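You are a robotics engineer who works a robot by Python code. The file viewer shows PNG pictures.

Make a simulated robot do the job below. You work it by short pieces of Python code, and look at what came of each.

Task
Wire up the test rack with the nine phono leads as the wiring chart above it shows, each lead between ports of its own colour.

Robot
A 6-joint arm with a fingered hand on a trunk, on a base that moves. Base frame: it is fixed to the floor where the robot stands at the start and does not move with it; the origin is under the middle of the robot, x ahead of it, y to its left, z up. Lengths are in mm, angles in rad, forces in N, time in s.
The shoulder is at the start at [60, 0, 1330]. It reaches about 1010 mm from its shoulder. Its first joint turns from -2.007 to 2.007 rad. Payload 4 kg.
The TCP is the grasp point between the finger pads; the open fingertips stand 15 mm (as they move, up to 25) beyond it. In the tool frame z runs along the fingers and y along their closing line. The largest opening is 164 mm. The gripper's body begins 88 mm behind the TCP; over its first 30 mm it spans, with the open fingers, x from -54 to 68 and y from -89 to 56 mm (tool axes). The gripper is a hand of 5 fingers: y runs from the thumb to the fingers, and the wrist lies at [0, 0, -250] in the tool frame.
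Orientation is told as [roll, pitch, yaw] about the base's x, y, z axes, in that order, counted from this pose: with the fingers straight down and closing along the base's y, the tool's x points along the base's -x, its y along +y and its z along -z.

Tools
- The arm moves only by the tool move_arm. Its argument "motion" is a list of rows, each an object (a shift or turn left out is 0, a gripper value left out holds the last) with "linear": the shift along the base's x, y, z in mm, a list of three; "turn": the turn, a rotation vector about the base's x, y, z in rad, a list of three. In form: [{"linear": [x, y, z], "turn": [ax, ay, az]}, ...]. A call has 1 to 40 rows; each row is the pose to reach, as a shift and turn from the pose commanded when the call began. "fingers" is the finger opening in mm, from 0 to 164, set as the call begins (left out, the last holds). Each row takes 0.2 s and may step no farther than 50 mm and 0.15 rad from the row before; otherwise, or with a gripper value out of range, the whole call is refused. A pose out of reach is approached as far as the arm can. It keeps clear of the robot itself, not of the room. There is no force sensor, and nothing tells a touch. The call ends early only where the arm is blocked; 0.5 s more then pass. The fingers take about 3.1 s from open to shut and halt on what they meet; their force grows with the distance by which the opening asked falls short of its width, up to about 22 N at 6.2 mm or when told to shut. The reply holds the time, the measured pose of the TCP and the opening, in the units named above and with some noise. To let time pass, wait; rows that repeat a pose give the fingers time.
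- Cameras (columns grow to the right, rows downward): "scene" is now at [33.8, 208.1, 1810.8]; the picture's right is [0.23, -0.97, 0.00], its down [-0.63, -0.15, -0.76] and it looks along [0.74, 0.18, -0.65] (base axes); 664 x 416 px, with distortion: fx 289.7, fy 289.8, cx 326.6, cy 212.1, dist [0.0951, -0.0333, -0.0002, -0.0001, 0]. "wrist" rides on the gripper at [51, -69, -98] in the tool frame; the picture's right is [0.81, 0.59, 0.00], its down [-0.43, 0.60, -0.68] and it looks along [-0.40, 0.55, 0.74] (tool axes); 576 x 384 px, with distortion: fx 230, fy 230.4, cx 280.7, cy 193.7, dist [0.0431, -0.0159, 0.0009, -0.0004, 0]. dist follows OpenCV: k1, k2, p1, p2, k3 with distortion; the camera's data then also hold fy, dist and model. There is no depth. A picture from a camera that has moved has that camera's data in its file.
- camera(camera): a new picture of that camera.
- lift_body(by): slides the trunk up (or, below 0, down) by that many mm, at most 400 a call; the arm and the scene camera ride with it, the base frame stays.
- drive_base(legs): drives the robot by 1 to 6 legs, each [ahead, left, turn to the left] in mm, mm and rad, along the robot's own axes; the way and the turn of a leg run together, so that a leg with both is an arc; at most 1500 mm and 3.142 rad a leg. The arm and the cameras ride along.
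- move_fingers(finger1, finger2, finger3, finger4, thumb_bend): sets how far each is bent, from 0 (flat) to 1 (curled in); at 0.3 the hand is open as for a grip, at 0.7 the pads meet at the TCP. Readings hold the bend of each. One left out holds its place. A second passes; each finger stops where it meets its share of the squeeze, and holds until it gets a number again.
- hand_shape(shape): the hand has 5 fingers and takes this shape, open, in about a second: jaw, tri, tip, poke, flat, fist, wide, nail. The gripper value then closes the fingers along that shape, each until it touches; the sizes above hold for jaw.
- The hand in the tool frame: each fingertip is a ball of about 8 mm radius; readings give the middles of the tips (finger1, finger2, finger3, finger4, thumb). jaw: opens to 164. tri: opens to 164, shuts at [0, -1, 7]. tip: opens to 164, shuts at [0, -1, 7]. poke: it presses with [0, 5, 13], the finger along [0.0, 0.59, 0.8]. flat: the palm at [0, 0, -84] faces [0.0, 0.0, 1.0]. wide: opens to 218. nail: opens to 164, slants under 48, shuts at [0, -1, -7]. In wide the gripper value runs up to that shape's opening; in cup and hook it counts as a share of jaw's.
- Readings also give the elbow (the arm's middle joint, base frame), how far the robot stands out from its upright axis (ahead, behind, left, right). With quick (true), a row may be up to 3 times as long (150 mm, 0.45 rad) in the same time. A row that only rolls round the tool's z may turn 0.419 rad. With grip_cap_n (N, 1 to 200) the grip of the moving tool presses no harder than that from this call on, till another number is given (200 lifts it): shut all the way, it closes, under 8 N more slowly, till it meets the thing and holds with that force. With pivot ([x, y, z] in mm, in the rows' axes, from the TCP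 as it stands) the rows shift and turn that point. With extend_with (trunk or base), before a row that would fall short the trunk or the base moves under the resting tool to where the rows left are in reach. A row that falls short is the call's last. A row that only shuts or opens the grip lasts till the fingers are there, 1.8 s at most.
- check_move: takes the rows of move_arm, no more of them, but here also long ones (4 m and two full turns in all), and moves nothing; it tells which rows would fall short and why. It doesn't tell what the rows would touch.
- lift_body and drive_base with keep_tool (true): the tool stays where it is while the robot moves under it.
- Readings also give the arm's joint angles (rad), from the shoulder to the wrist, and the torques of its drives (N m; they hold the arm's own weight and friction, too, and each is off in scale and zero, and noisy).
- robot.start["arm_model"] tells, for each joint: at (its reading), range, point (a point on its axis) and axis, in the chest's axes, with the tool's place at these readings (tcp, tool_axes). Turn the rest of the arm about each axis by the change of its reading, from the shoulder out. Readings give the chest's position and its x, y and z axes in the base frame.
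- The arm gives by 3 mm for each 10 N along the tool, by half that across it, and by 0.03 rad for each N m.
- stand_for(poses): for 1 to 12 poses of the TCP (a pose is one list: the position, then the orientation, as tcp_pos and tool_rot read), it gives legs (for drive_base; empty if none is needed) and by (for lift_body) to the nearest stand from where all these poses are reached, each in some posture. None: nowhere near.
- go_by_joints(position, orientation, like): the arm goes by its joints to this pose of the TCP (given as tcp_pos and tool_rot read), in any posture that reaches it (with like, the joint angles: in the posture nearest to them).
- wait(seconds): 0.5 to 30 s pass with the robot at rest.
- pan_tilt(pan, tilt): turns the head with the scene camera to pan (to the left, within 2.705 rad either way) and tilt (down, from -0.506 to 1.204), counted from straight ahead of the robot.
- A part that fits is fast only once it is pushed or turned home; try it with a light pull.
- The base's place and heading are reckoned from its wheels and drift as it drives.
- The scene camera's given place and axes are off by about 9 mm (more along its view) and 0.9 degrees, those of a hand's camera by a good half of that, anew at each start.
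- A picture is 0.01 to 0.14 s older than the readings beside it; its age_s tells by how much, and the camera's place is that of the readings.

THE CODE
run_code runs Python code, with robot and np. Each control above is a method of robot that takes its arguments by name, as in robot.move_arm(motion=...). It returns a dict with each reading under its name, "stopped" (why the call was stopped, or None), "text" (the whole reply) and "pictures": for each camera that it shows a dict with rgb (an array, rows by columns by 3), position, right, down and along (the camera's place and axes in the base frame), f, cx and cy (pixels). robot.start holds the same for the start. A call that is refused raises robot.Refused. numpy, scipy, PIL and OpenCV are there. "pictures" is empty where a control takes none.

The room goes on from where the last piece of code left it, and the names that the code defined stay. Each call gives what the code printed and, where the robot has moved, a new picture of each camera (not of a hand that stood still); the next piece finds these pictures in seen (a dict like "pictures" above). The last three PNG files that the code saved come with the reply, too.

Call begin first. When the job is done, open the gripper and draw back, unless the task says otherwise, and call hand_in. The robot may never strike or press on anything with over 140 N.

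Request:
begin()

```text
The code runs in /workdir/runs/start0.
clock: 0.0
tcp_pos: [468.4, -183.9, 1160.7]
tool_rot: [0.001, 0.003, 0.0]
gripper_width: 164.2
shape: jaw
bend: [0.3, 0.3, 0.3, 0.3, 0.3]
fingertips: [[85.4, -27.3, 7.3], [53.6, 72.9, 7.0], [-52.9, 73.2, 7.7], [-85.1, -27.9, 7.0], [0.5, -90.2, 6.3]]
joint angles: [0.426, 0.26, 0.0, 2.07, 0.0, 0.812, -1.997]
joint torques: [0.55, -14.14, -1.59, -7.22, -0.05, 0.16, 0.02]
elbow: [177.0, -51.0, 1660.7]
trunk travel left (down, up): [-858.0, 132.0]
robot x, y, heading: [-0.5, 1.0, -0.003]
stands out: [566.0, 308.0, 308.0, 308.0]
chest position: [1.8, 0.6, 1329.7]
chest axes: [[1.0, 0.0, -0.001], [0.0, 1.0, -0.0002], [0.001, 0.0002, 1.0]]
head pan, tilt: [0.237, 0.703]
at 0 s; pictures: scene, wrist
```

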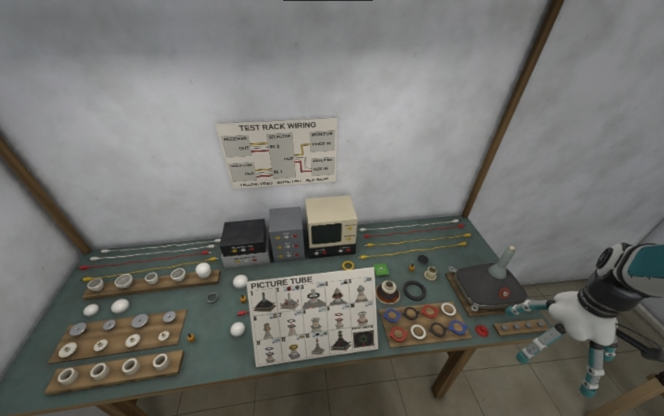

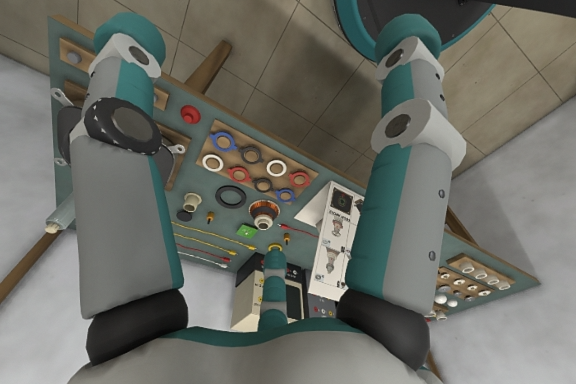

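```python
import cv2, json
from PIL import Image
for k,v in robot.start.items():
    if k not in('pictures','text'): print(k, v)
for c,p in robot.start['pictures'].items():
    print(c,{k:(v if k!='rgb' else v.shape) for k,v in p.items()})
def crop(img,x0,y0,x1,y1,s,name):
    a=cv2.resize(np.ascontiguousarray(img[y0:y1,x0:x1]),None,fx=s,fy=s,interpolation=cv2.INTER_CUBIC)
    Image.fromarray(a).save(name)
im=robot.start['pictures']['scene']['rgb']
crop(im,200,105,380,280,6,'a.png')
crop(im,30,180,560,416,3,'b.png')
```

```text
stopped None
clock 0.0
tcp_pos [468.4, -183.9, 1160.7]
tool_rot [0.001, 0.003, 0.0]
gripper_width 164.2
shape jaw
bend [0.3, 0.3, 0.3, 0.3, 0.3]
fingertips [[85.4, -27.3, 7.3], [53.6, 72.9, 7.0], [-52.9, 73.2, 7.7], [-85.1, -27.9, 7.0], [0.5, -90.2, 6.3]]
joint angles [0.426, 0.26, 0.0, 2.07, 0.0, 0.812, -1.997]
joint torques [0.55, -14.14, -1.59, -7.22, -0.05, 0.16, 0.02]
elbow [177.0, -51.0, 1660.7]
trunk travel left (down, up) [-858.0, 132.0]
robot x, y, heading [-0.5, 1.0, -0.003]
stands out [566.0, 308.0, 308.0, 308.0]
chest position [1.8, 0.6, 1329.7]
chest axes [[1.0, 0.0, -0.001], [0.0, 1.0, -0.0002], [0.001, 0.0002, 1.0]]
head pan, tilt [0.237, 0.703]
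arm_model {'at': [0.42656, 0.25988, 0.0, 2.07066, -0.00017, 0.81105, -1.99735], 'range': [[-1.95477, 1.95477], [-0.31416, 2.70526], [0.0, 0.0], [0.03491, 2.56563], [-2.86234, 2.86234], [-1.41372, 1.41372], [-3.00197, 3.00197]], 'point': [[58.7, -0.3, -99.6], [58.6, -0.3, 0.4], [83.3, -11.6, 102.7], [175.0, -53.5, 331.4], [284.9, -103.4, 270.7], [466.6, -185.8, 81.5], [466.7, -185.8, 11.5]], 'axis': [[0.001, 0.0002, -1.0], [0.4137, 0.9104, 0.0006], [0.0, 0.0, 0.0], [0.4137, 0.9104, 0.0006], [0.6608, -0.2998, -0.6881], [0.4137, 0.9104, 0.0006], [0.0011, 0.0001, -1.0]], 'slides': [False, False, False, False, False, False, False], 'tcp': [466.8, -185.7, -168.5], 'tool_axes': [[-1.0, 0.0, -0.0011], [0.0, 1.0, 0.0001], [0.0011, 0.0001, -1.0]]}
scene {'position': array([  33.8,  208.1, 1810.8]), 'right': array([ 0.2343, -0.9722,  0.    ]), 'down': array([-0.6297, -0.1518, -0.7619]), 'along': array([ 0.7407,  0.1785, -0.6477]), 'f': 289.7, 'cx': 326.6, 'cy': 212.1, 'fy': 289.8, 'dist': array([ 0.0951, -0.0333, -0.0002, -0.0001,  0.    ]), 'model': 'radial', 'age_s': 0.09, 'rgb': (416, 664, 3)}
wrist {'position': array([ 418.1, -256.1, 1259.1]), 'right': array([-8.086e-01,  5.883e-01,  7.000e-04]), 'down': array([0.4336, 0.5952, 0.6765]), 'along': array([ 0.3975,  0.5473, -0.7365]), 'f': 230.0, 'cx': 280.7, 'cy': 193.7, 'fy': 230.4, 'dist': array([ 0.0431, -0.0159,  0.0009, -0.0004,  0.    ]), 'model': 'radial', 'age_s': 0.094, 'rgb': (384, 576, 3)}
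at 0 s; pictures: a.png, b.png
```

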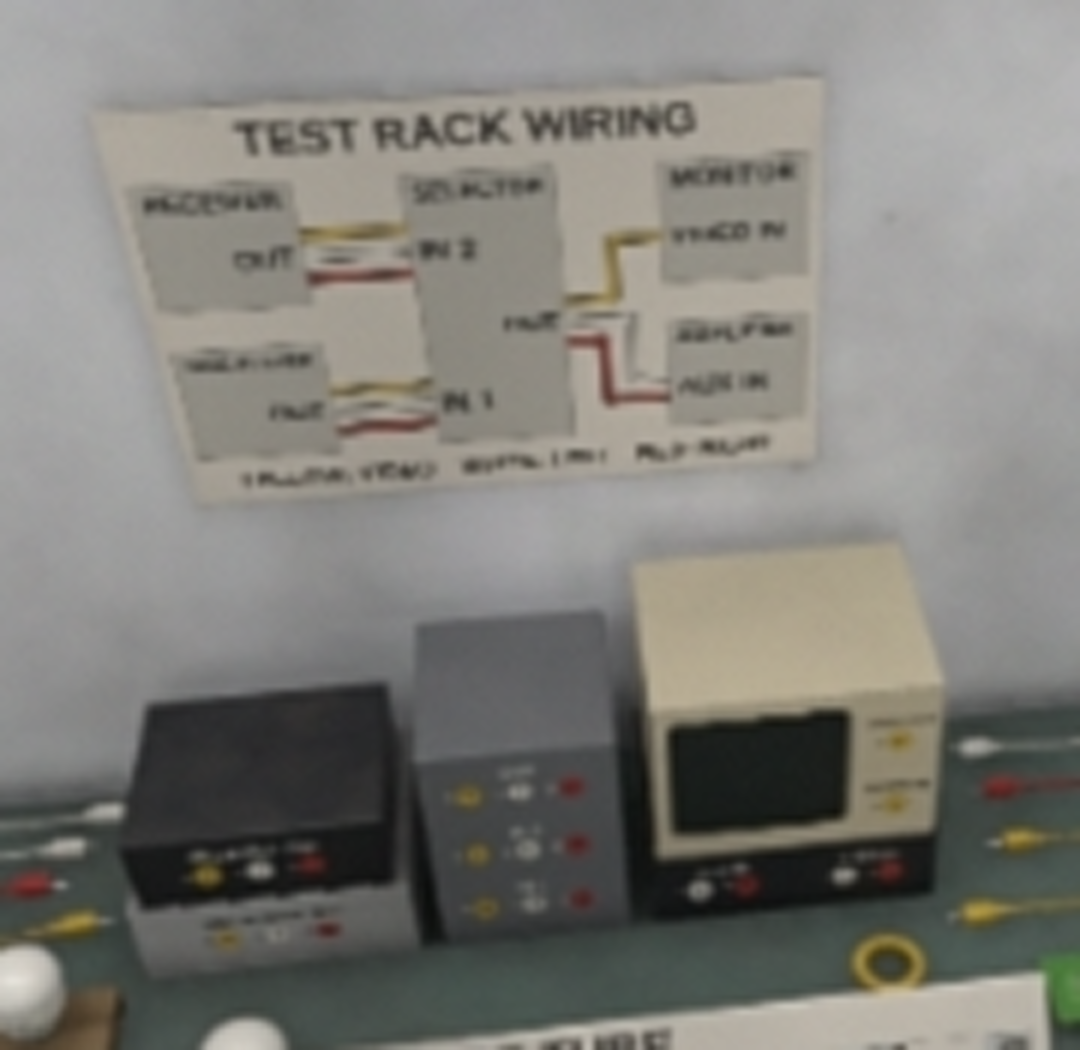

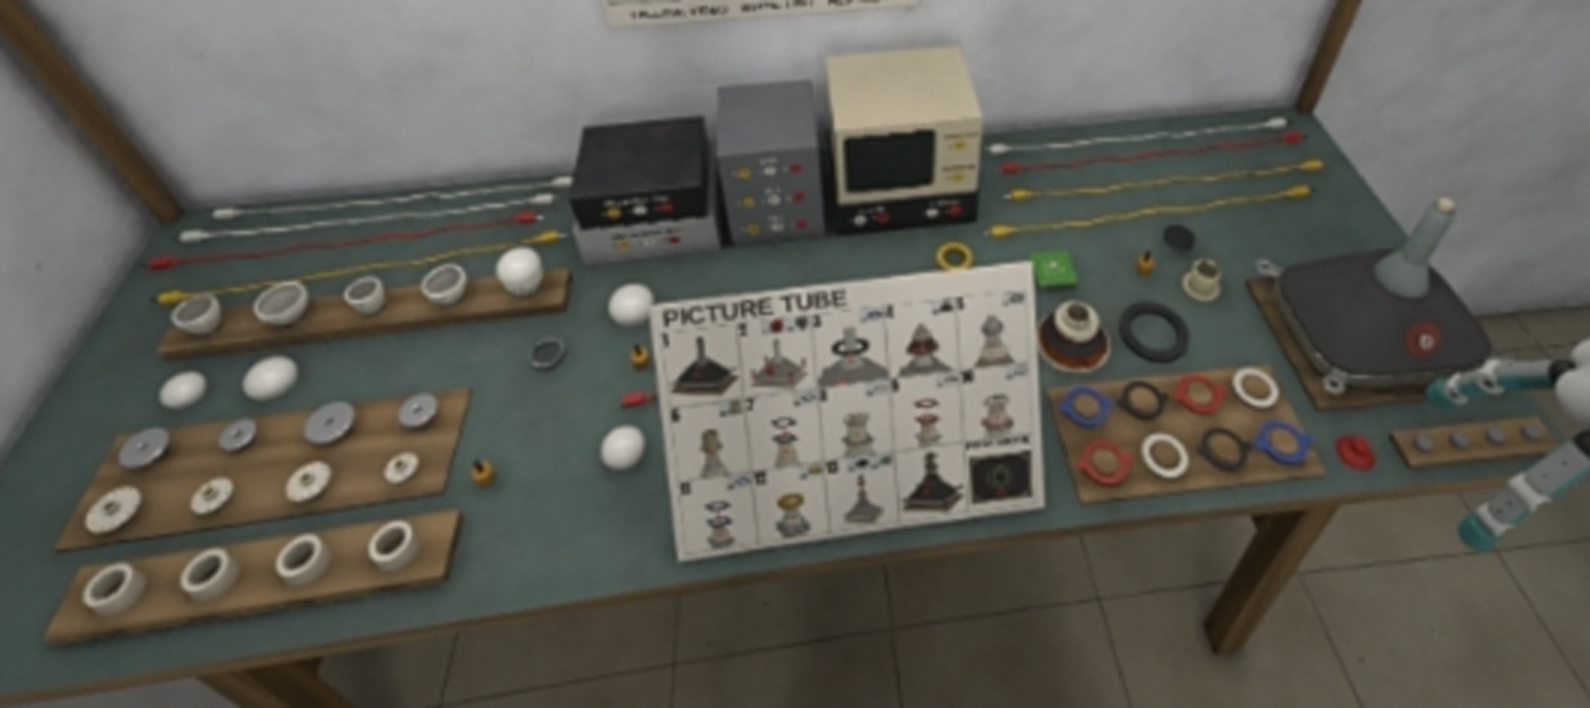

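```python
from scipy.spatial.transform import Rotation as Rot
np.set_printoptions(precision=3,suppress=True,linewidth=160)
def Kof(p): return np.array([[p['f'],0,p['cx']],[0,p.get('fy',p['f']),p['cy']],[0,0,1.]])
def Rof(p): return np.array([p['right'],p['down'],p['along']],float).T
def ray(p,u,v):
    x=cv2.undistortPoints(np.array([[[u,v]]],float),Kof(p),np.array(p['dist'],float))[0,0]
    d=Rof(p)@np.array([x[0],x[1],1.]); return np.array(p['position'],float),d/np.linalg.norm(d)
def proj(p,X):
    X=np.atleast_2d(np.array(X,float)); c=(X-p['position'])@Rof(p)
    return cv2.projectPoints(c,np.zeros(3),np.zeros(3),Kof(p),np.array(p['dist'],float))[0][:,0]
def onz(p,u,v,z):
    o,d=ray(p,u,v); return o+d*(z-o[2])/d[2]
def onplane(p,u,v,P,n):
    o,d=ray(p,u,v); return o+d*np.dot(np.array(P)-o,n)/np.dot(d,n)
def tri(obs):
    A=np.zeros((3,3));b=np.zeros(3);rs=[]
    for p,u,v in obs:
        o,d=ray(p,u,v);M=np.eye(3)-np.outer(d,d);A+=M;b+=M@o;rs.append((o,M))
    X=np.linalg.solve(A,b); return X,[round(float(np.linalg.norm(M@(X-o))),1) for o,M in rs]
S0=robot.start['pictures']['scene'];W0=robot.start['pictures']['wrist']
for n,a,b in [('green',(381,269.5),(246,231)),('red',(482,330.5),(190,115)),('yring',(348,265.5),(275,248)),('blackring',(414.5,290.5),(231,196))]:
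    print(n,tri([(S0,*a),(W0,*b)]))
crop(W0['rgb'],140,80,380,340,4,'a.png')
```

```text
green (array([873.716, 166.893, 784.825]), [7.5, 7.5])
red (array([ 684.892, -201.327,  803.974]), [0.1, 0.1])
yring (array([864.566, 311.867, 776.94 ]), [9.6, 9.6])
blackring (array([802.481,  24.333, 782.525]), [6.5, 6.5])
at 0 s; pictures: a.png
```

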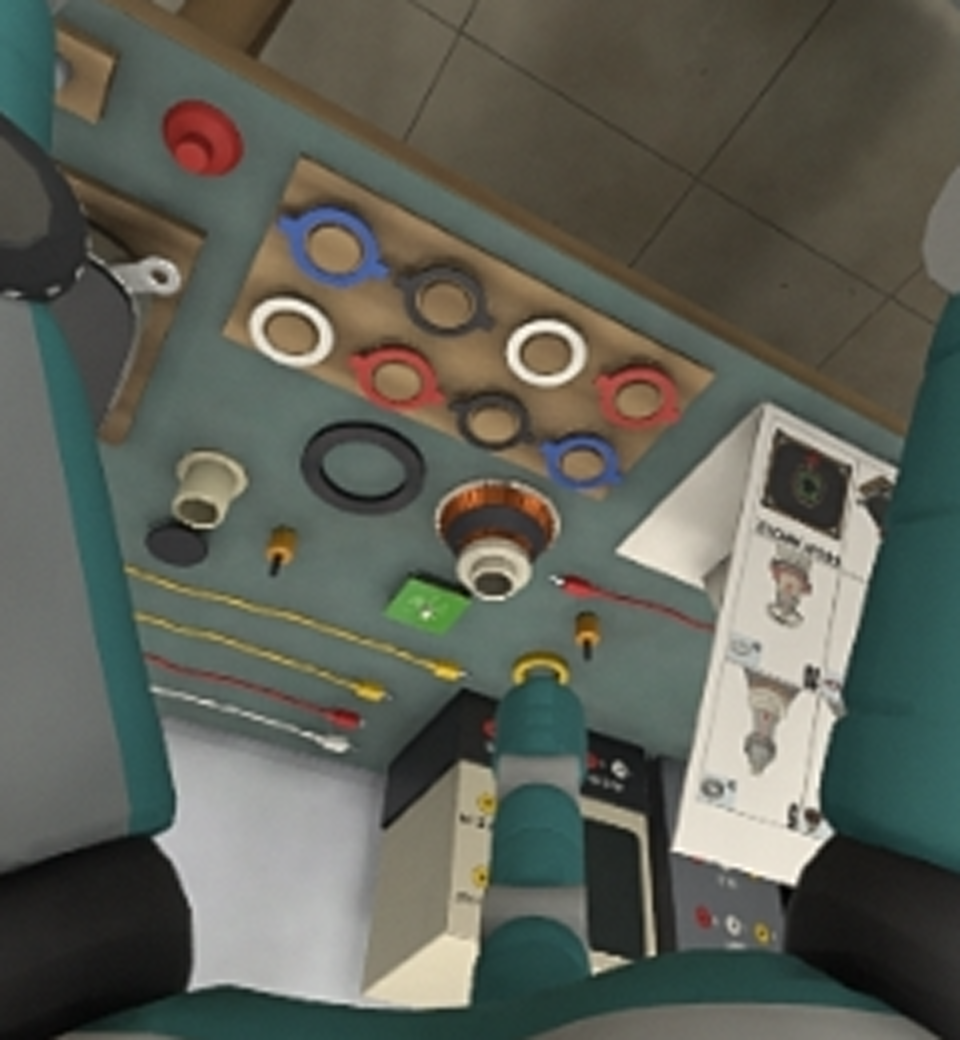

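```python
def topdown(p,z,x0,x1,y0,y1,res=1.5,grid=100):
    xs=np.arange(x1,x0,-res);ys=np.arange(y1,y0,-res)
    X,Y=np.meshgrid(xs,ys,indexing='ij');P=np.stack([X.ravel(),Y.ravel(),np.full(X.size,z)],1)
    uv=proj(p,P).reshape(X.shape+(2,)).astype(np.float32)
    dep=((P-p['position'])@np.array(p['along'])).reshape(X.shape)
    uv[dep<5]=-10
    im=cv2.remap(np.ascontiguousarray(p['rgb']),uv[...,0],uv[...,1],cv2.INTER_CUBIC)
    if grid:
        for x in np.arange(np.ceil(x0/grid)*grid,x1,grid):
            r=int((x1-x)/res);cv2.line(im,(0,r),(12,r),(0,255,255),1);cv2.putText(im,'%d'%x,(14,r+4),0,.4,(0,255,255),1)
            for y in np.arange(np.ceil(y0/grid)*grid,y1,grid):
                cv2.circle(im,(int((y1-y)/res),r),1,(0,255,255),-1)
        for y in np.arange(np.ceil(y0/grid)*grid,y1,grid):
            c=int((y1-y)/res);cv2.line(im,(c,0),(c,12),(0,255,255),1);cv2.putText(im,'%d'%y,(c-12,24),0,.4,(0,255,255),1)
    return im
Image.fromarray(topdown(S0,790,300,1300,-600,1700,1.5)).save('a.png')
```

```text
at 0 s; pictures: a.png
```

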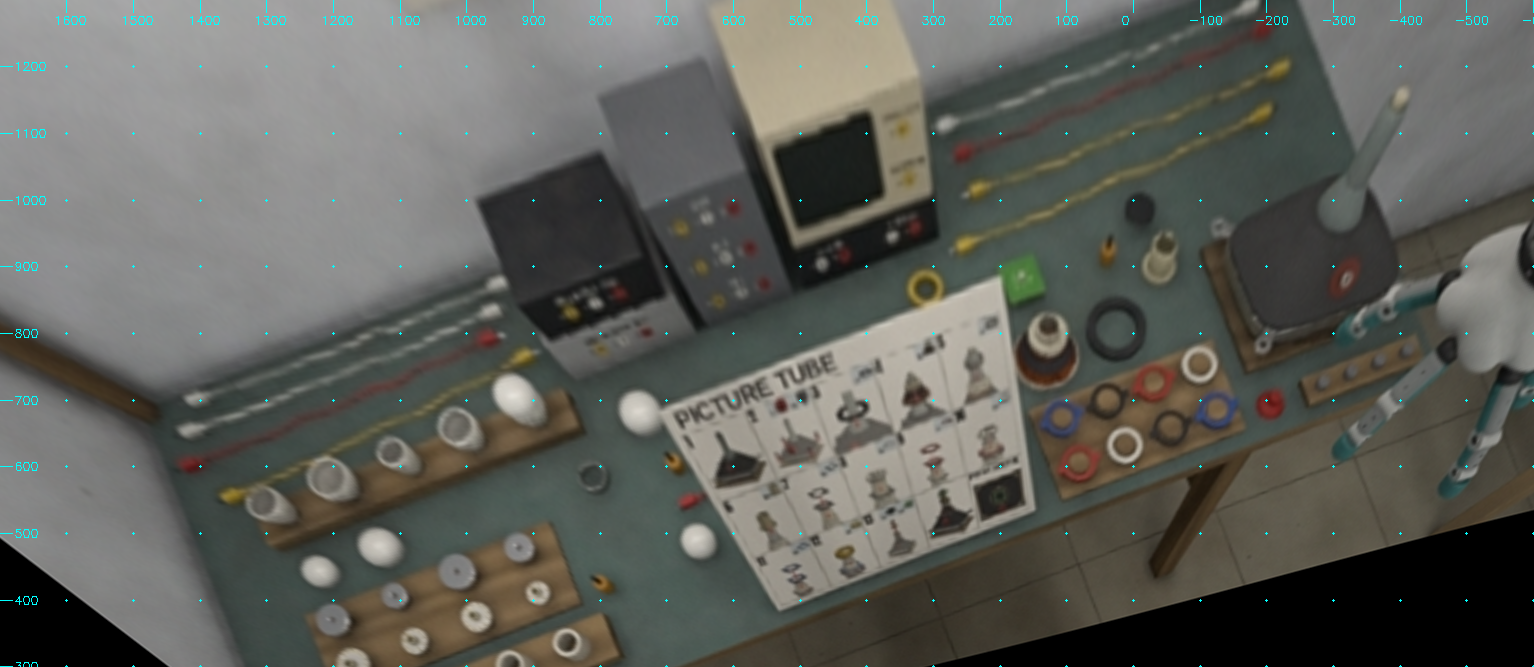

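```python
import time,datetime
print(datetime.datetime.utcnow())
r=robot.pan_tilt(pan=-0.7,tilt=0.85)
ims=[]
for sh in ['tri','tip','nail']:
    r=robot.hand_shape(shape=sh); print(sh,r['bend'],r['fingertips'],r['gripper_width'])
    r=robot.move_arm(motion=[{'linear':[0,0,0]}]*3,fingers=14); 
    r=robot.wait(seconds=2)
    print(sh,r['bend'],r['fingertips'],r['gripper_width'])
    a=robot.camera(camera='scene')['pictures']['scene'];b=robot.camera(camera='wrist')['pictures']['wrist']
    ims.append(np.hstack([cv2.resize(a['rgb'][112:304,188:476],None,fx=2,fy=2,interpolation=cv2.INTER_CUBIC),b['rgb']]))
Image.fromarray(np.vstack(ims)).save('a.png')
print(r['text'])
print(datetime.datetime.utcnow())
```

```text
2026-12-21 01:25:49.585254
tri [0.05, 0.3, 0.3, 0.05, 0.22] [[109.7, -35.9, -8.5], [53.6, 72.9, 7.0], [-52.9, 73.2, 7.7], [-109.9, -36.0, -8.5], [0.5, -90.2, 6.3]] 164.2
tri [0.0, 0.67, 0.67, 0.0, 0.67] [[112.3, -35.9, -11.0], [8.6, 12.3, 5.5], [-8.7, 11.8, 6.1], [-111.9, -36.3, -10.6], [-0.7, -15.6, 6.8]] 14.1
tip [0.0, 0.32, 0.31, 0.0, 0.32] [[112.3, -35.9, -11.0], [49.8, 69.1, 8.6], [-51.0, 71.0, 7.8], [-111.9, -36.3, -10.6], [-0.3, -86.9, 8.3]] 154.6
tip [0.08, 0.67, 0.67, 0.0, 0.66] [[109.0, -35.5, -6.6], [9.6, 11.0, 7.2], [-9.0, 11.6, 6.2], [-110.3, -36.3, -9.2], [-0.3, -15.3, 6.0]] 14.6
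nail [0.08, 0.32, 0.32, 0.0, 0.32] [[109.0, -35.5, -6.6], [50.7, 69.5, 8.3], [-49.9, 68.8, 8.3], [-110.7, -36.0, -9.4], [0.6, -89.4, 7.0]] 154.7
nail [0.08, 0.72, 0.72, 0.0, 0.61] [[109.0, -35.5, -6.6], [9.4, 12.1, -8.2], [-9.3, 12.5, -6.4], [-111.3, -36.9, -10.5], [0.1, -15.0, -6.9]] 14.2
clock: 23.6
tcp_pos: [467.8, -186.4, 1161.2]
tool_rot: [0.001, 0.003, 0.0]
gripper_width: 14.2
shape: nail
bend: [0.08, 0.72, 0.72, 0.0, 0.61]
fingertips: [[109.0, -35.5, -6.6], [9.4, 12.1, -8.2], [-9.3, 12.5, -6.4], [-111.3, -36.9, -10.5], [0.1, -15.0, -6.9]]
joint angles: [0.428, 0.257, 0.0, 2.073, -0.002, 0.812, -1.997]
joint torques: [0.66, -14.02, -1.5, -7.1, -0.03, 0.13, 0.02]
elbow: [177.0, -54.6, 1662.7]
trunk travel left (down, up): [-858.0, 132.0]
robot x, y, heading: [-0.5, 1.0, -0.003]
stands out: [593.0, 308.0, 308.0, 308.0]
chest position: [1.8, 0.6, 1329.7]
chest axes: [[1.0, 0.0, -0.001], [0.0, 1.0, -0.0002], [0.001, 0.0002, 1.0]]
head pan, tilt: [-0.7, 0.852]
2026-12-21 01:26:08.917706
at 24 s; pictures: scene, wrist, a.png
```

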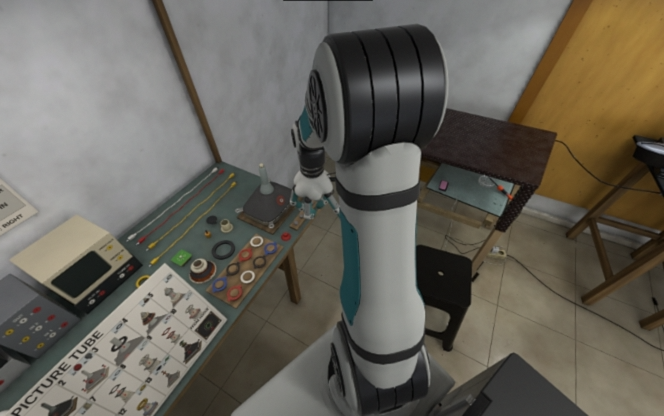

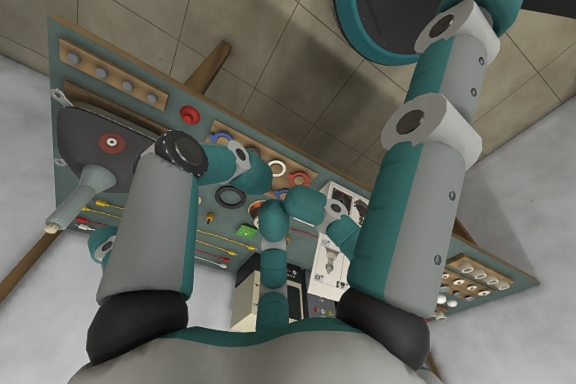

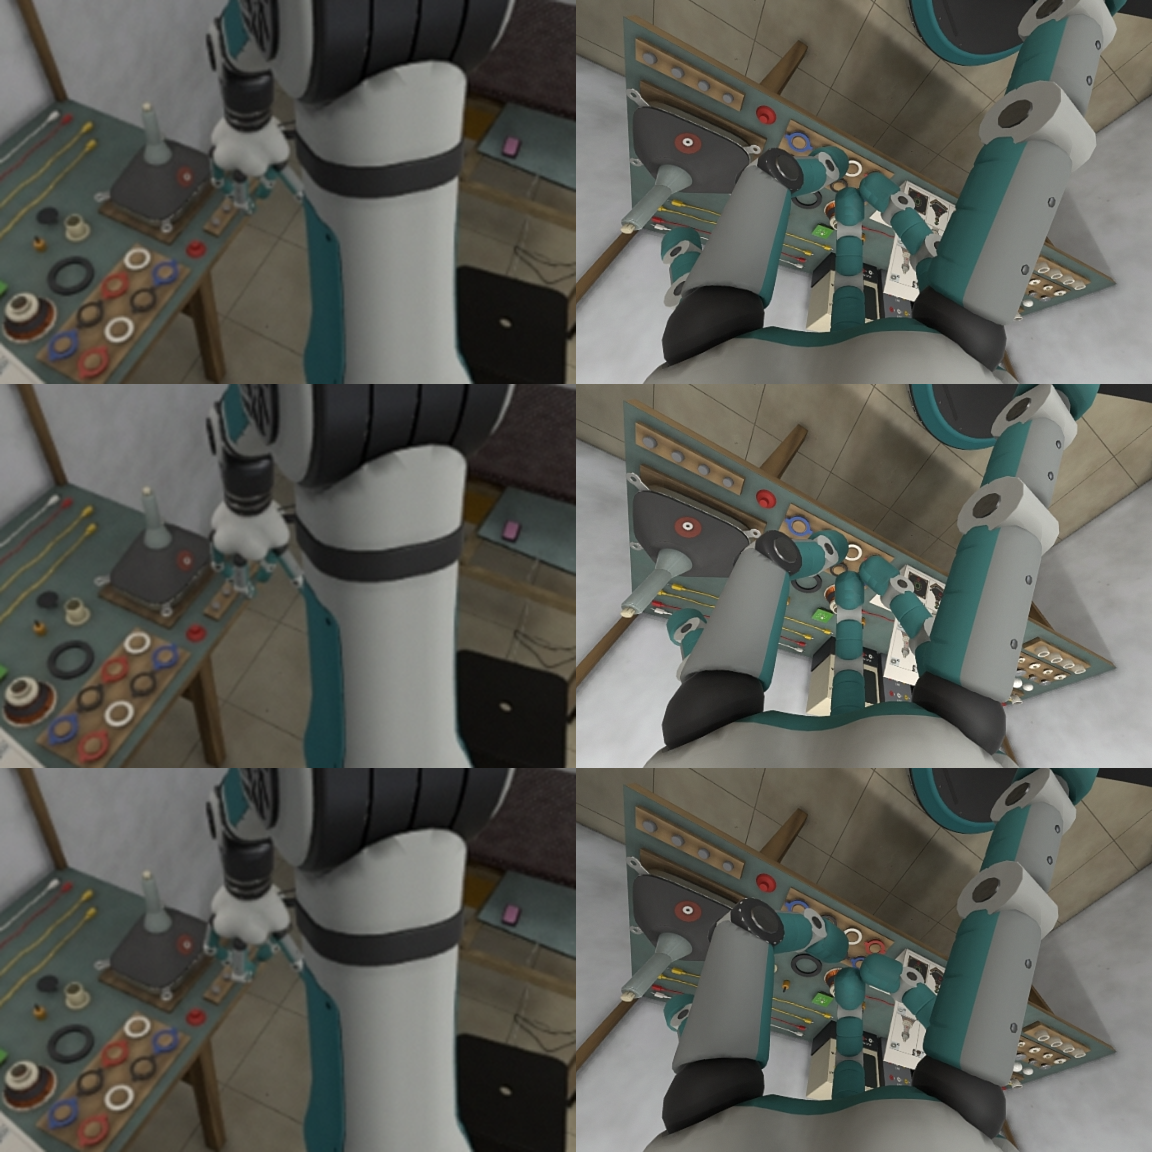

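```python
r=robot.hand_shape(shape='tip')
r=robot.drive_base(legs=[[50,280,0.37]])
print(r['text'])
r=robot.pan_tilt(pan=-0.2,tilt=0.75)
for b in [0.3,0.5,0.6,0.7,0.8,0.9,1.0]:
    r=robot.move_fingers(finger1=b,finger4=b)
    print(b,r['bend'],r['fingertips'])
```

```text
clock: 27.1
tcp_pos: [496.2, 286.4, 1161.3]
tool_rot: [0.0, 0.0, 0.394]
gripper_width: 163.5
shape: tip
bend: [0.08, 0.3, 0.3, 0.0, 0.3]
fingertips: [[109.0, -35.5, -6.6], [52.8, 72.4, 6.9], [-53.2, 73.0, 6.8], [-111.3, -36.9, -10.5], [-0.7, -90.1, 6.8]]
joint angles: [0.428, 0.257, 0.0, 2.073, -0.002, 0.812, -1.997]
joint torques: [0.88, -14.0, -1.62, -7.16, 0.01, 0.17, 0.01]
elbow: [175.6, 298.6, 1662.9]
trunk travel left (down, up): [-858.0, 132.0]
robot x, y, heading: [-6.7, 280.4, 0.393]
stands out: [593.0, 343.0, 308.0, 308.0]
chest position: [-5.4, 281.0, 1329.1]
chest axes: [[0.9235, 0.3837, -0.0011], [-0.3837, 0.9235, -0.0005], [0.0008, 0.0009, 1.0]]
head pan, tilt: [-0.7, 0.852]
0.3 [0.18, 0.3, 0.3, 0.18, 0.16] [[97.6, -30.8, 0.9], [52.8, 72.4, 6.9], [-53.2, 73.0, 6.8], [-98.0, -31.4, 2.9], [-0.7, -90.1, 6.8]]
0.5 [0.33, 0.3, 0.3, 0.33, 0.3] [[79.2, -25.6, 10.7], [52.8, 72.4, 6.9], [-53.2, 73.0, 6.8], [-79.3, -26.3, 10.1], [-0.7, -90.1, 6.8]]
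0.6 [0.51, 0.3, 0.3, 0.51, 0.31] [[39.5, -13.9, 13.1], [52.8, 72.4, 6.9], [-53.2, 73.0, 6.8], [-40.6, -13.6, 14.2], [-0.7, -90.1, 6.8]]
0.7 [0.65, 0.3, 0.3, 0.66, 0.32] [[14.0, -5.3, 9.5], [52.8, 72.4, 6.9], [-53.2, 73.0, 6.8], [-12.9, -4.2, 8.8], [0.8, -90.1, 5.8]]
0.8 [0.71, 0.3, 0.3, 0.72, 0.32] [[6.3, -0.3, 5.5], [52.8, 72.4, 6.9], [-53.2, 73.0, 6.8], [-4.9, 0.0, 4.6], [0.8, -90.1, 5.8]]
0.9 [0.72, 0.3, 0.3, 0.72, 0.32] [[5.9, 0.7, 4.1], [52.8, 72.4, 6.9], [-53.2, 73.0, 6.8], [-4.8, 1.1, 3.9], [0.8, -90.1, 5.8]]
1.0 [0.72, 0.3, 0.3, 0.72, 0.32] [[5.9, 0.7, 4.1], [52.8, 72.4, 6.9], [-53.2, 73.0, 6.8], [-4.8, 1.1, 3.9], [0.8, -90.1, 5.8]]
at 37 s; pictures: scene, wrist
```

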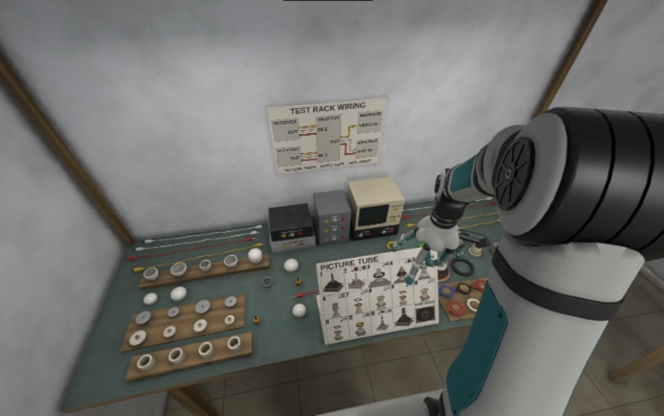

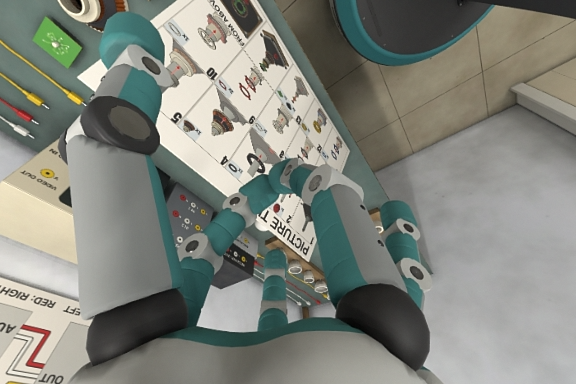

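```python
r=robot.move_fingers(finger1=0.72,finger4=0.4)
r=robot.wait(seconds=1)
for b in [0.8,0.9,1.0,1.0]:
    r=robot.move_fingers(finger1=b)
    print(b,r['bend'],r['fingertips'])
for b in [0.7,0.8,0.9,1.0,1.0]:
    r=robot.move_fingers(finger4=b)
    print(b,r['bend'],r['fingertips'])
```

```text
0.8 [0.8, 0.3, 0.3, 0.4, 0.32] [[-6.7, 3.2, -8.4], [52.8, 72.4, 6.9], [-53.2, 73.0, 6.8], [-65.6, -21.8, 6.9], [-0.1, -90.8, 7.2]]
0.9 [0.89, 0.3, 0.3, 0.4, 0.32] [[-17.4, 5.3, -23.8], [52.8, 72.4, 6.9], [-53.2, 73.0, 6.8], [-65.6, -21.8, 6.9], [-0.1, -90.8, 7.2]]
1.0 [0.99, 0.3, 0.3, 0.4, 0.32] [[-20.2, 6.8, -45.6], [52.8, 72.4, 6.9], [-53.2, 73.0, 6.8], [-65.6, -21.8, 6.9], [-0.8, -90.1, 5.5]]
1.0 [1.0, 0.3, 0.3, 0.4, 0.32] [[-20.5, 6.9, -46.9], [52.8, 72.4, 6.9], [-53.2, 73.0, 6.8], [-65.6, -21.8, 6.9], [-0.8, -90.1, 5.5]]
0.7 [1.0, 0.3, 0.3, 0.48, 0.32] [[-20.5, 6.9, -46.9], [52.8, 72.4, 6.9], [-53.2, 73.0, 6.8], [-48.5, -16.6, 13.1], [-0.5, -89.8, 7.1]]
0.8 [1.0, 0.3, 0.3, 0.72, 0.32] [[-20.5, 6.9, -46.9], [52.8, 72.4, 6.9], [-53.2, 73.0, 6.8], [-7.7, -2.2, 1.4], [-0.5, -89.8, 7.1]]
0.9 [1.0, 0.3, 0.3, 0.86, 0.32] [[-20.1, 6.9, -48.0], [52.8, 72.4, 6.9], [-53.2, 73.0, 6.8], [13.5, 5.3, -19.8], [-0.5, -89.8, 7.1]]
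1.0 [1.0, 0.3, 0.3, 0.89, 0.32] [[-19.7, 7.8, -50.6], [52.8, 72.4, 6.9], [-53.2, 73.0, 6.8], [15.3, 4.8, -25.4], [-0.5, -89.8, 7.1]]
1.0 [1.0, 0.3, 0.3, 0.89, 0.32] [[-19.7, 7.8, -50.6], [52.8, 72.4, 6.9], [-53.2, 73.0, 6.8], [15.3, 4.8, -25.4], [-0.5, -89.8, 7.1]]
at 49 s; pictures: scene, wrist
```

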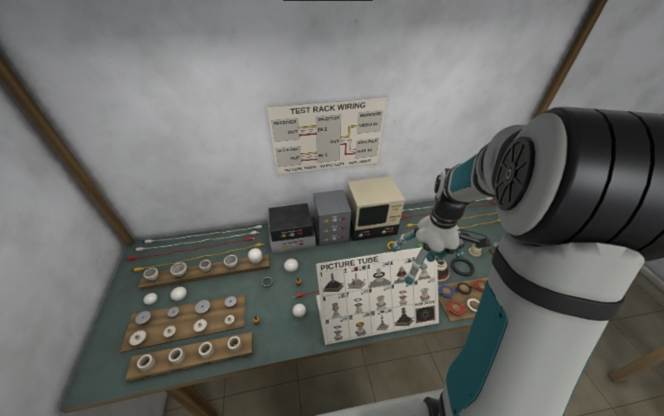

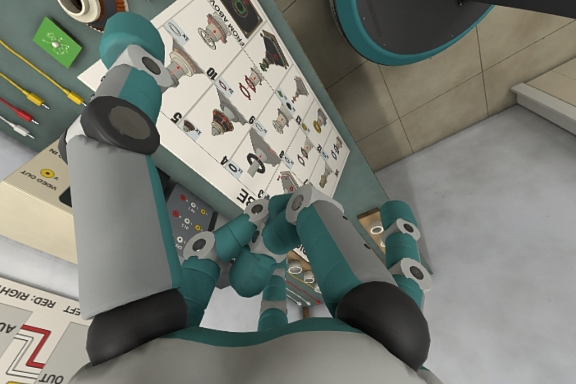

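```python
R0=np.diag([-1.,1,-1])
def Rtool(rpy): return Rot.from_euler('xyz',rpy).as_matrix()@R0
def rpy_of(R): return Rot.from_matrix(R@R0).as_euler('xyz')
t0=time.time()
for i in range(6):
    r=robot.camera(camera='wrist');p=r['pictures']['wrist']
    print(list(r.keys()) if i==0 else '', p['position'],p['right'],p['along'],r.get('tcp_pos'),r.get('tool_rot'))
print(time.time()-t0)
for i in range(6):
    r=robot.wait(seconds=0.5);print(r['tcp_pos'],r['tool_rot'],r['joint angles'],r['joint torques'])
print(time.time()-t0)
R=Rtool(r['tool_rot']);print(R.T@(p['position']-r['tcp_pos']),R.T@Rof(p))
```

```text
['stopped', 'text', 'taken', 'pictures'] [ 476.1  203.  1259. ] [-0.973  0.232  0.002] [ 0.156  0.658 -0.736] None None
 [ 476.1  203.  1259. ] [-0.973  0.232  0.002] [ 0.156  0.658 -0.736] None None
 [ 476.1  203.  1259. ] [-0.973  0.232  0.002] [ 0.156  0.658 -0.736] None None
 [ 476.1  203.  1259. ] [-0.973  0.232  0.002] [ 0.156  0.658 -0.736] None None
 [ 476.1  203.  1259. ] [-0.973  0.232  0.002] [ 0.156  0.658 -0.736] None None
 [ 476.1  203.  1259. ] [-0.973  0.232  0.002] [ 0.156  0.658 -0.736] None None
3.9353525638580322
[496.9, 286.5, 1160.7] [0.002, 0.0, 0.394] [0.428, 0.257, 0.0, 2.073, -0.002, 0.812, -1.997] [0.59, -13.67, -1.52, -7.29, -0.02, 0.17, 0.03]
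[496.8, 286.5, 1160.6] [0.002, 0.0, 0.394] [0.428, 0.257, 0.0, 2.073, -0.002, 0.812, -1.997] [0.49, -13.94, -1.53, -7.27, -0.04, 0.13, 0.05]
[496.9, 286.5, 1160.7] [0.002, 0.0, 0.394] [0.428, 0.257, 0.0, 2.073, -0.002, 0.812, -1.997] [0.44, -13.93, -1.52, -7.14, -0.04, 0.15, 0.03]
[496.9, 286.5, 1160.6] [0.002, 0.0, 0.394] [0.428, 0.257, 0.0, 2.073, -0.002, 0.812, -1.997] [0.56, -13.9, -1.33, -7.02, -0.05, 0.16, 0.04]
[496.9, 286.5, 1160.6] [0.002, 0.0, 0.394] [0.428, 0.257, 0.0, 2.073, -0.002, 0.812, -1.997] [0.51, -13.75, -1.55, -7.1, -0.05, 0.15, 0.03]
[496.9, 286.5, 1160.6] [0.002, 0.0, 0.394] [0.428, 0.257, 0.0, 2.073, -0.002, 0.812, -1.997] [0.68, -13.92, -1.57, -7.11, -0.04, 0.19, 0.05]
6.404099225997925
[ 51.261 -68.921 -98.538] [[ 0.809 -0.434 -0.397]
 [ 0.588  0.597  0.547]
 [-0.    -0.675  0.737]]
at 52 s; pictures: scene, wrist
```

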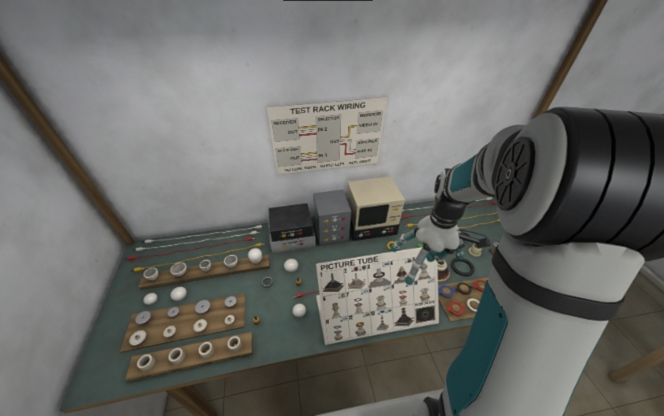

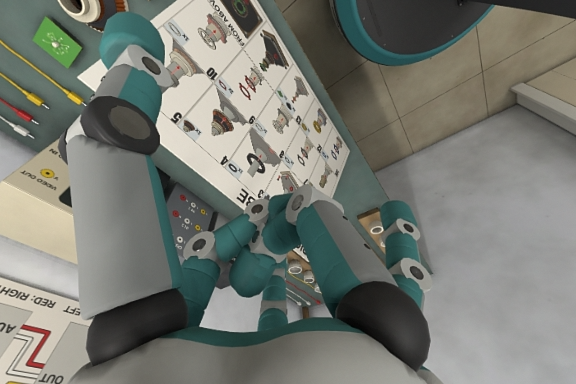

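```python
lib=r'''
import numpy as np, cv2, time
from scipy.spatial.transform import Rotation as Rot
from scipy.optimize import least_squares
AM=robot.start['arm_model']
JI=[0,1,3,4,5,6]
Q0=np.array(AM['at'])[JI];QR=np.array(AM['range'])[JI];JP=np.array(AM['point'])[JI];JA=np.array(AM['axis'])[JI]
JA=JA/np.linalg.norm(JA,axis=1)[:,None]
TCP0=np.array(AM['tcp']);TR0=np.array(AM['tool_axes']).T
class St: pass
try: ST
except NameError: ST=St()
def upd(r):
    if 'tcp_pos' in r:
        ST.r=r;ST.p=np.array(r['tcp_pos']);ST.R=Rtool(r['tool_rot']);ST.q=np.array(r['joint angles'])[JI]
        ST.cp=np.array(r['chest position']);ST.cR=np.array(r['chest axes']).T;ST.tq=np.array(r['joint torques'])[JI]
        ST.tips=np.array(r['fingertips']);ST.bend=r['bend']
    return r
def fk(q,full=False,cp=None,cR=None):
    cp=ST.cp if cp is None else cp;cR=ST.cR if cR is None else cR
    R=np.eye(3);t=np.zeros(3);pts=[];axs=[]
    for i in range(6):
        pts.append(cp+cR@(R@JP[i]+t));axs.append(cR@R@JA[i])
        Ri=Rot.from_rotvec(JA[i]*(q[i]-Q0[i])).as_matrix()
        t=t+R@(JP[i]-Ri@JP[i]);R=R@Ri
    p=cp+cR@(R@TCP0+t);Rt=cR@R@TR0
    return (p,Rt,np.array(pts),np.array(axs)) if full else (p,Rt)
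def jac(q,**k):
    p,R,pts,axs=fk(q,True,**k)
    return np.vstack([np.cross(axs,p-pts).T,axs.T])
def ik(p,R,q0=None,**k):
    q=np.array(ST.q if q0 is None else q0,float)
    for it in range(60):
        pp,RR=fk(q,**k);e=np.r_[(p-pp)/300,Rot.from_matrix(R@RR.T).as_rotvec()]
        if np.linalg.norm(e)<2e-4:break
        J=jac(q,**k);J[:3]/=300
        dq=np.linalg.solve(J.T@J+1e-4*np.eye(6),J.T@e);dq*=min(1,0.3/np.abs(dq).max())
        q=np.clip(q+dq,QR[:,0],QR[:,1])
    return q,float(np.linalg.norm(e))*300
def rows_to(wps,step=30,astep=0.1,p0=None,Rs=None):
    p0=ST.cmdp if p0 is None else p0;Rs=ST.cmdR if Rs is None else Rs
    out=[];pa,Ra=p0,Rs
    for pb,Rb in wps:
        pb=np.array(pb,float);Rb=Ra if Rb is None else Rb
        rv=Rot.from_matrix(Rb@Ra.T).as_rotvec()
        n=max(1,int(np.ceil(max(np.linalg.norm(pb-pa)/step,np.linalg.norm(rv)/astep))))
        for i in range(1,n+1):
            out.append((pa+(pb-pa)*i/n,Rot.from_rotvec(rv*i/n).as_matrix()@Ra))
        pa,Ra=pb,Rb
    return out
def plan_ok(ps,verbose=True):
    q=ST.q.copy();worst=0;mj=0;qs=[]
    for p,R in ps:
        qn,e=ik(p,R,q);mj=max(mj,np.abs(qn-q).max());q=qn;worst=max(worst,e);qs.append(q)
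    if verbose or worst>1: print('plan: err %.1f maxstep %.2f qend'%(worst,mj),q)
    return worst<1 and mj<0.6
def sync():
    ST.cmdp=ST.p.copy();ST.cmdR=ST.R.copy()
def run(ps,**kw):
    for i in range(0,len(ps),40):
        ch=ps[i:i+40]
        rows=[{'linear':(p-ST.cmdp).tolist(),'turn':Rot.from_matrix(R@ST.cmdR.T).as_rotvec().tolist()} for p,R in ch]
        r=upd(robot.move_arm(motion=rows,**kw))
        if r['stopped']:
            print('STOPPED',r['stopped']);sync();return False
        ST.cmdp,ST.cmdR=ch[-1][0].copy(),ch[-1][1].copy()
        kw.pop('fingers',None)
    return True
def go(wps,step=30,astep=0.1,check=True,**kw):
    ps=rows_to(wps,step,astep)
    if check and not plan_ok(ps,False): raise RuntimeError('plan fails')
    return run(ps,**kw)
def cam(c='wrist'):
    return robot.camera(camera=c)['pictures'][c]
def save(a,name,s=1):
    a=a['rgb'] if isinstance(a,dict) else a
    if s!=1:a=cv2.resize(np.ascontiguousarray(a),None,fx=s,fy=s,interpolation=cv2.INTER_CUBIC)
    Image.fromarray(a).save(name)
def fing(**k):
    return upd(robot.move_fingers(**k))
def unit(v):
    v=np.array(v,float);return v/np.linalg.norm(v)
def Rzx(z,x):
    z=unit(z);x=np.array(x,float);x=unit(x-z*(x@z));return np.array([x,np.cross(z,x),z]).T
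'''
open('lib.py','w').write(lib);exec(lib)
upd(robot.wait(seconds=0.5));sync()
print(fk(ST.q),ST.p,ST.R)
S1=seen['scene']
Image.fromarray(topdown(S1,790,200,1300,-400,1700,1.5)).save('a.png')
print(S1['position'])
```

```text
(array([ 495.801,  287.078, 1160.711]), array([[-0.924, -0.383, -0.   ],
       [-0.383,  0.924, -0.001],
       [ 0.001, -0.001, -1.   ]])) [ 496.9  286.5 1160.6] [[-0.923 -0.384 -0.001]
 [-0.384  0.923  0.002]
 [ 0.     0.002 -1.   ]]
[ -41.1  445.6 1806.3]
at 53 s; pictures: scene, wrist, a.png
```

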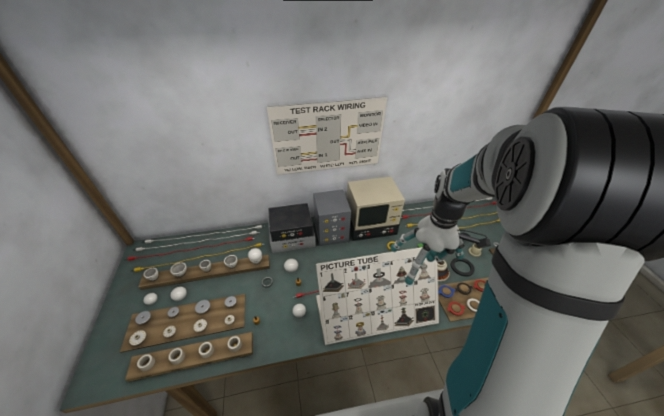

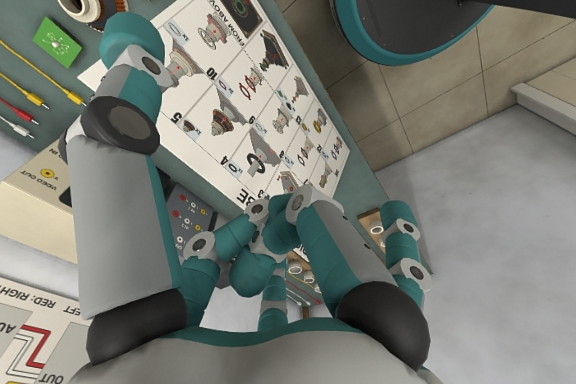

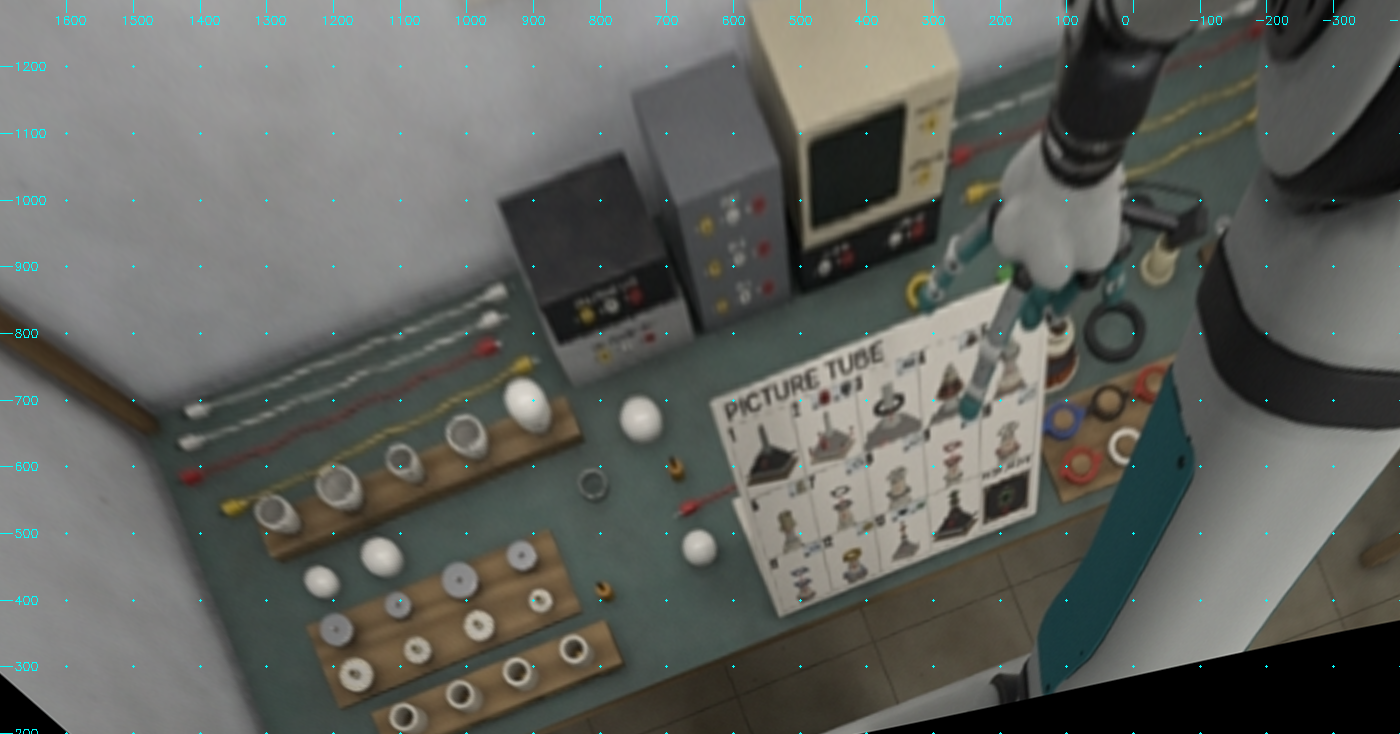

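```python
ex=ST.cR[:,0].copy();ey=ST.cR[:,1].copy();ez=np.array([0,0,1.])
def rb(x,y,z): return np.array([ST.cp[0],ST.cp[1],0])+x*ex+y*ey+z*ez
z=unit(0.45*ex+0.9*ey-0.1*ez)
for xs in [ez,-ez,ex,-ex]:
    R=Rzx(z,xs)
    ps=rows_to([(rb(550,0,1400),None),(rb(450,260,1600),R)])
    plan_ok(ps)
```

```text
plan: err 118.6 maxstep 0.11 qend [-0.135 -0.314  2.242  1.583  0.966 -0.166]
plan: err 162.3 maxstep 0.13 qend [-0.142 -0.314  2.25   1.582  0.942 -3.002]
plan: err 471.9 maxstep 2.27 qend [-0.135 -0.314  2.241 -1.559 -0.965 -1.785]
plan: err 94.3 maxstep 0.13 qend [-0.134 -0.314  2.241  1.583  0.966 -1.786]
at 53 s; pictures: none, as the robot has not moved
```

```python
z=unit(0.45*ex+0.85*ey-0.3*ez)
R=Rzx(z,ez)
ps=rows_to([(rb(580,0,1350),None),(rb(560,260,1500),R)])
if plan_ok(ps):
    run(ps)
    fing(finger2=0.6,finger3=0.6,thumb_bend=0.6);fing(finger2=0.64,finger3=0.64,thumb_bend=0.64)
    upd(robot.pan_tilt(pan=0,tilt=0.5))
    p=cam('scene');uv=proj(p,ST.p)[0];print(uv,ST.tips,ST.bend)
    u,v=uv.astype(int);crop(p['rgb'],u-30,v-90,u+150,v+60,6,'a.png')
```

```text
plan: err 53.0 maxstep 0.08 qend [-0.126 -0.105  2.047  1.47   0.902 -0.24 ]
at 53 s; pictures: none, as the robot has not moved
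```

```python
lib2=r'''
def jpath(p,R,qseed=None,qa=None,dq=0.07):
    qa=ST.q if qa is None else qa
    qb,e=ik(np.array(p,float),R,qa if qseed is None else qseed)
    if e>1: raise RuntimeError('no ik %.1f %s'%(e,qb))
    n=2
    while True:
        ps=[fk(qa+(qb-qa)*i/n) for i in range(n+1)]
        if max(np.linalg.norm(a[0]-b[0]) for a,b in zip(ps,ps[1:]))<35 and max(Rot.from_matrix(a[1]@b[1].T).magnitude() for a,b in zip(ps,ps[1:]))<0.11 and np.abs(qb-qa).max()/n<0.15:break
        n+=1
    ps=ps[1:];ps[-1]=(np.array(p,float),R)
    return ps,qb
'''
exec(lib2)
ps,qb=jpath(rb(560,260,1500),R,[-0.126,-0.105,2.047,1.47,0.902,-0.24])
print(len(ps),np.array([p for p,_ in ps])[::3])
run(ps)
fing(finger2=0.6,finger3=0.6,thumb_bend=0.6);fing(finger2=0.64,finger3=0.64,thumb_bend=0.64)
upd(robot.pan_tilt(pan=0,tilt=0.5))
p=cam('scene');uv=proj(p,ST.p)[0];print(uv,ST.tips,ST.bend,ST.p-ST.cmdp)
u,v=uv.astype(int);crop(p['rgb'],u-30,v-90,u+150,v+60,6,'a.png')
```

```text
24 [[ 498.484  308.553 1168.051]
 [ 503.918  373.701 1193.452]
 [ 504.874  438.927 1224.308]
 [ 500.762  502.78  1260.897]
 [ 491.216  563.671 1303.214]
 [ 476.155  619.943 1350.957]
 [ 455.831  669.965 1403.53 ]
 [ 430.844  712.235 1460.055]]
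[291.525 230.743] [[-19.7   7.8 -50.6]
 [ 12.3  16.7   6.7]
 [-11.7  15.1   7.5]
 [ 15.3   4.8 -25.4]
 [ -0.9 -17.    4.2]] [1.0, 0.63, 0.64, 0.89, 0.65] [0.55  0.63  2.012]
at 62 s; pictures: scene, wrist, a.png
```

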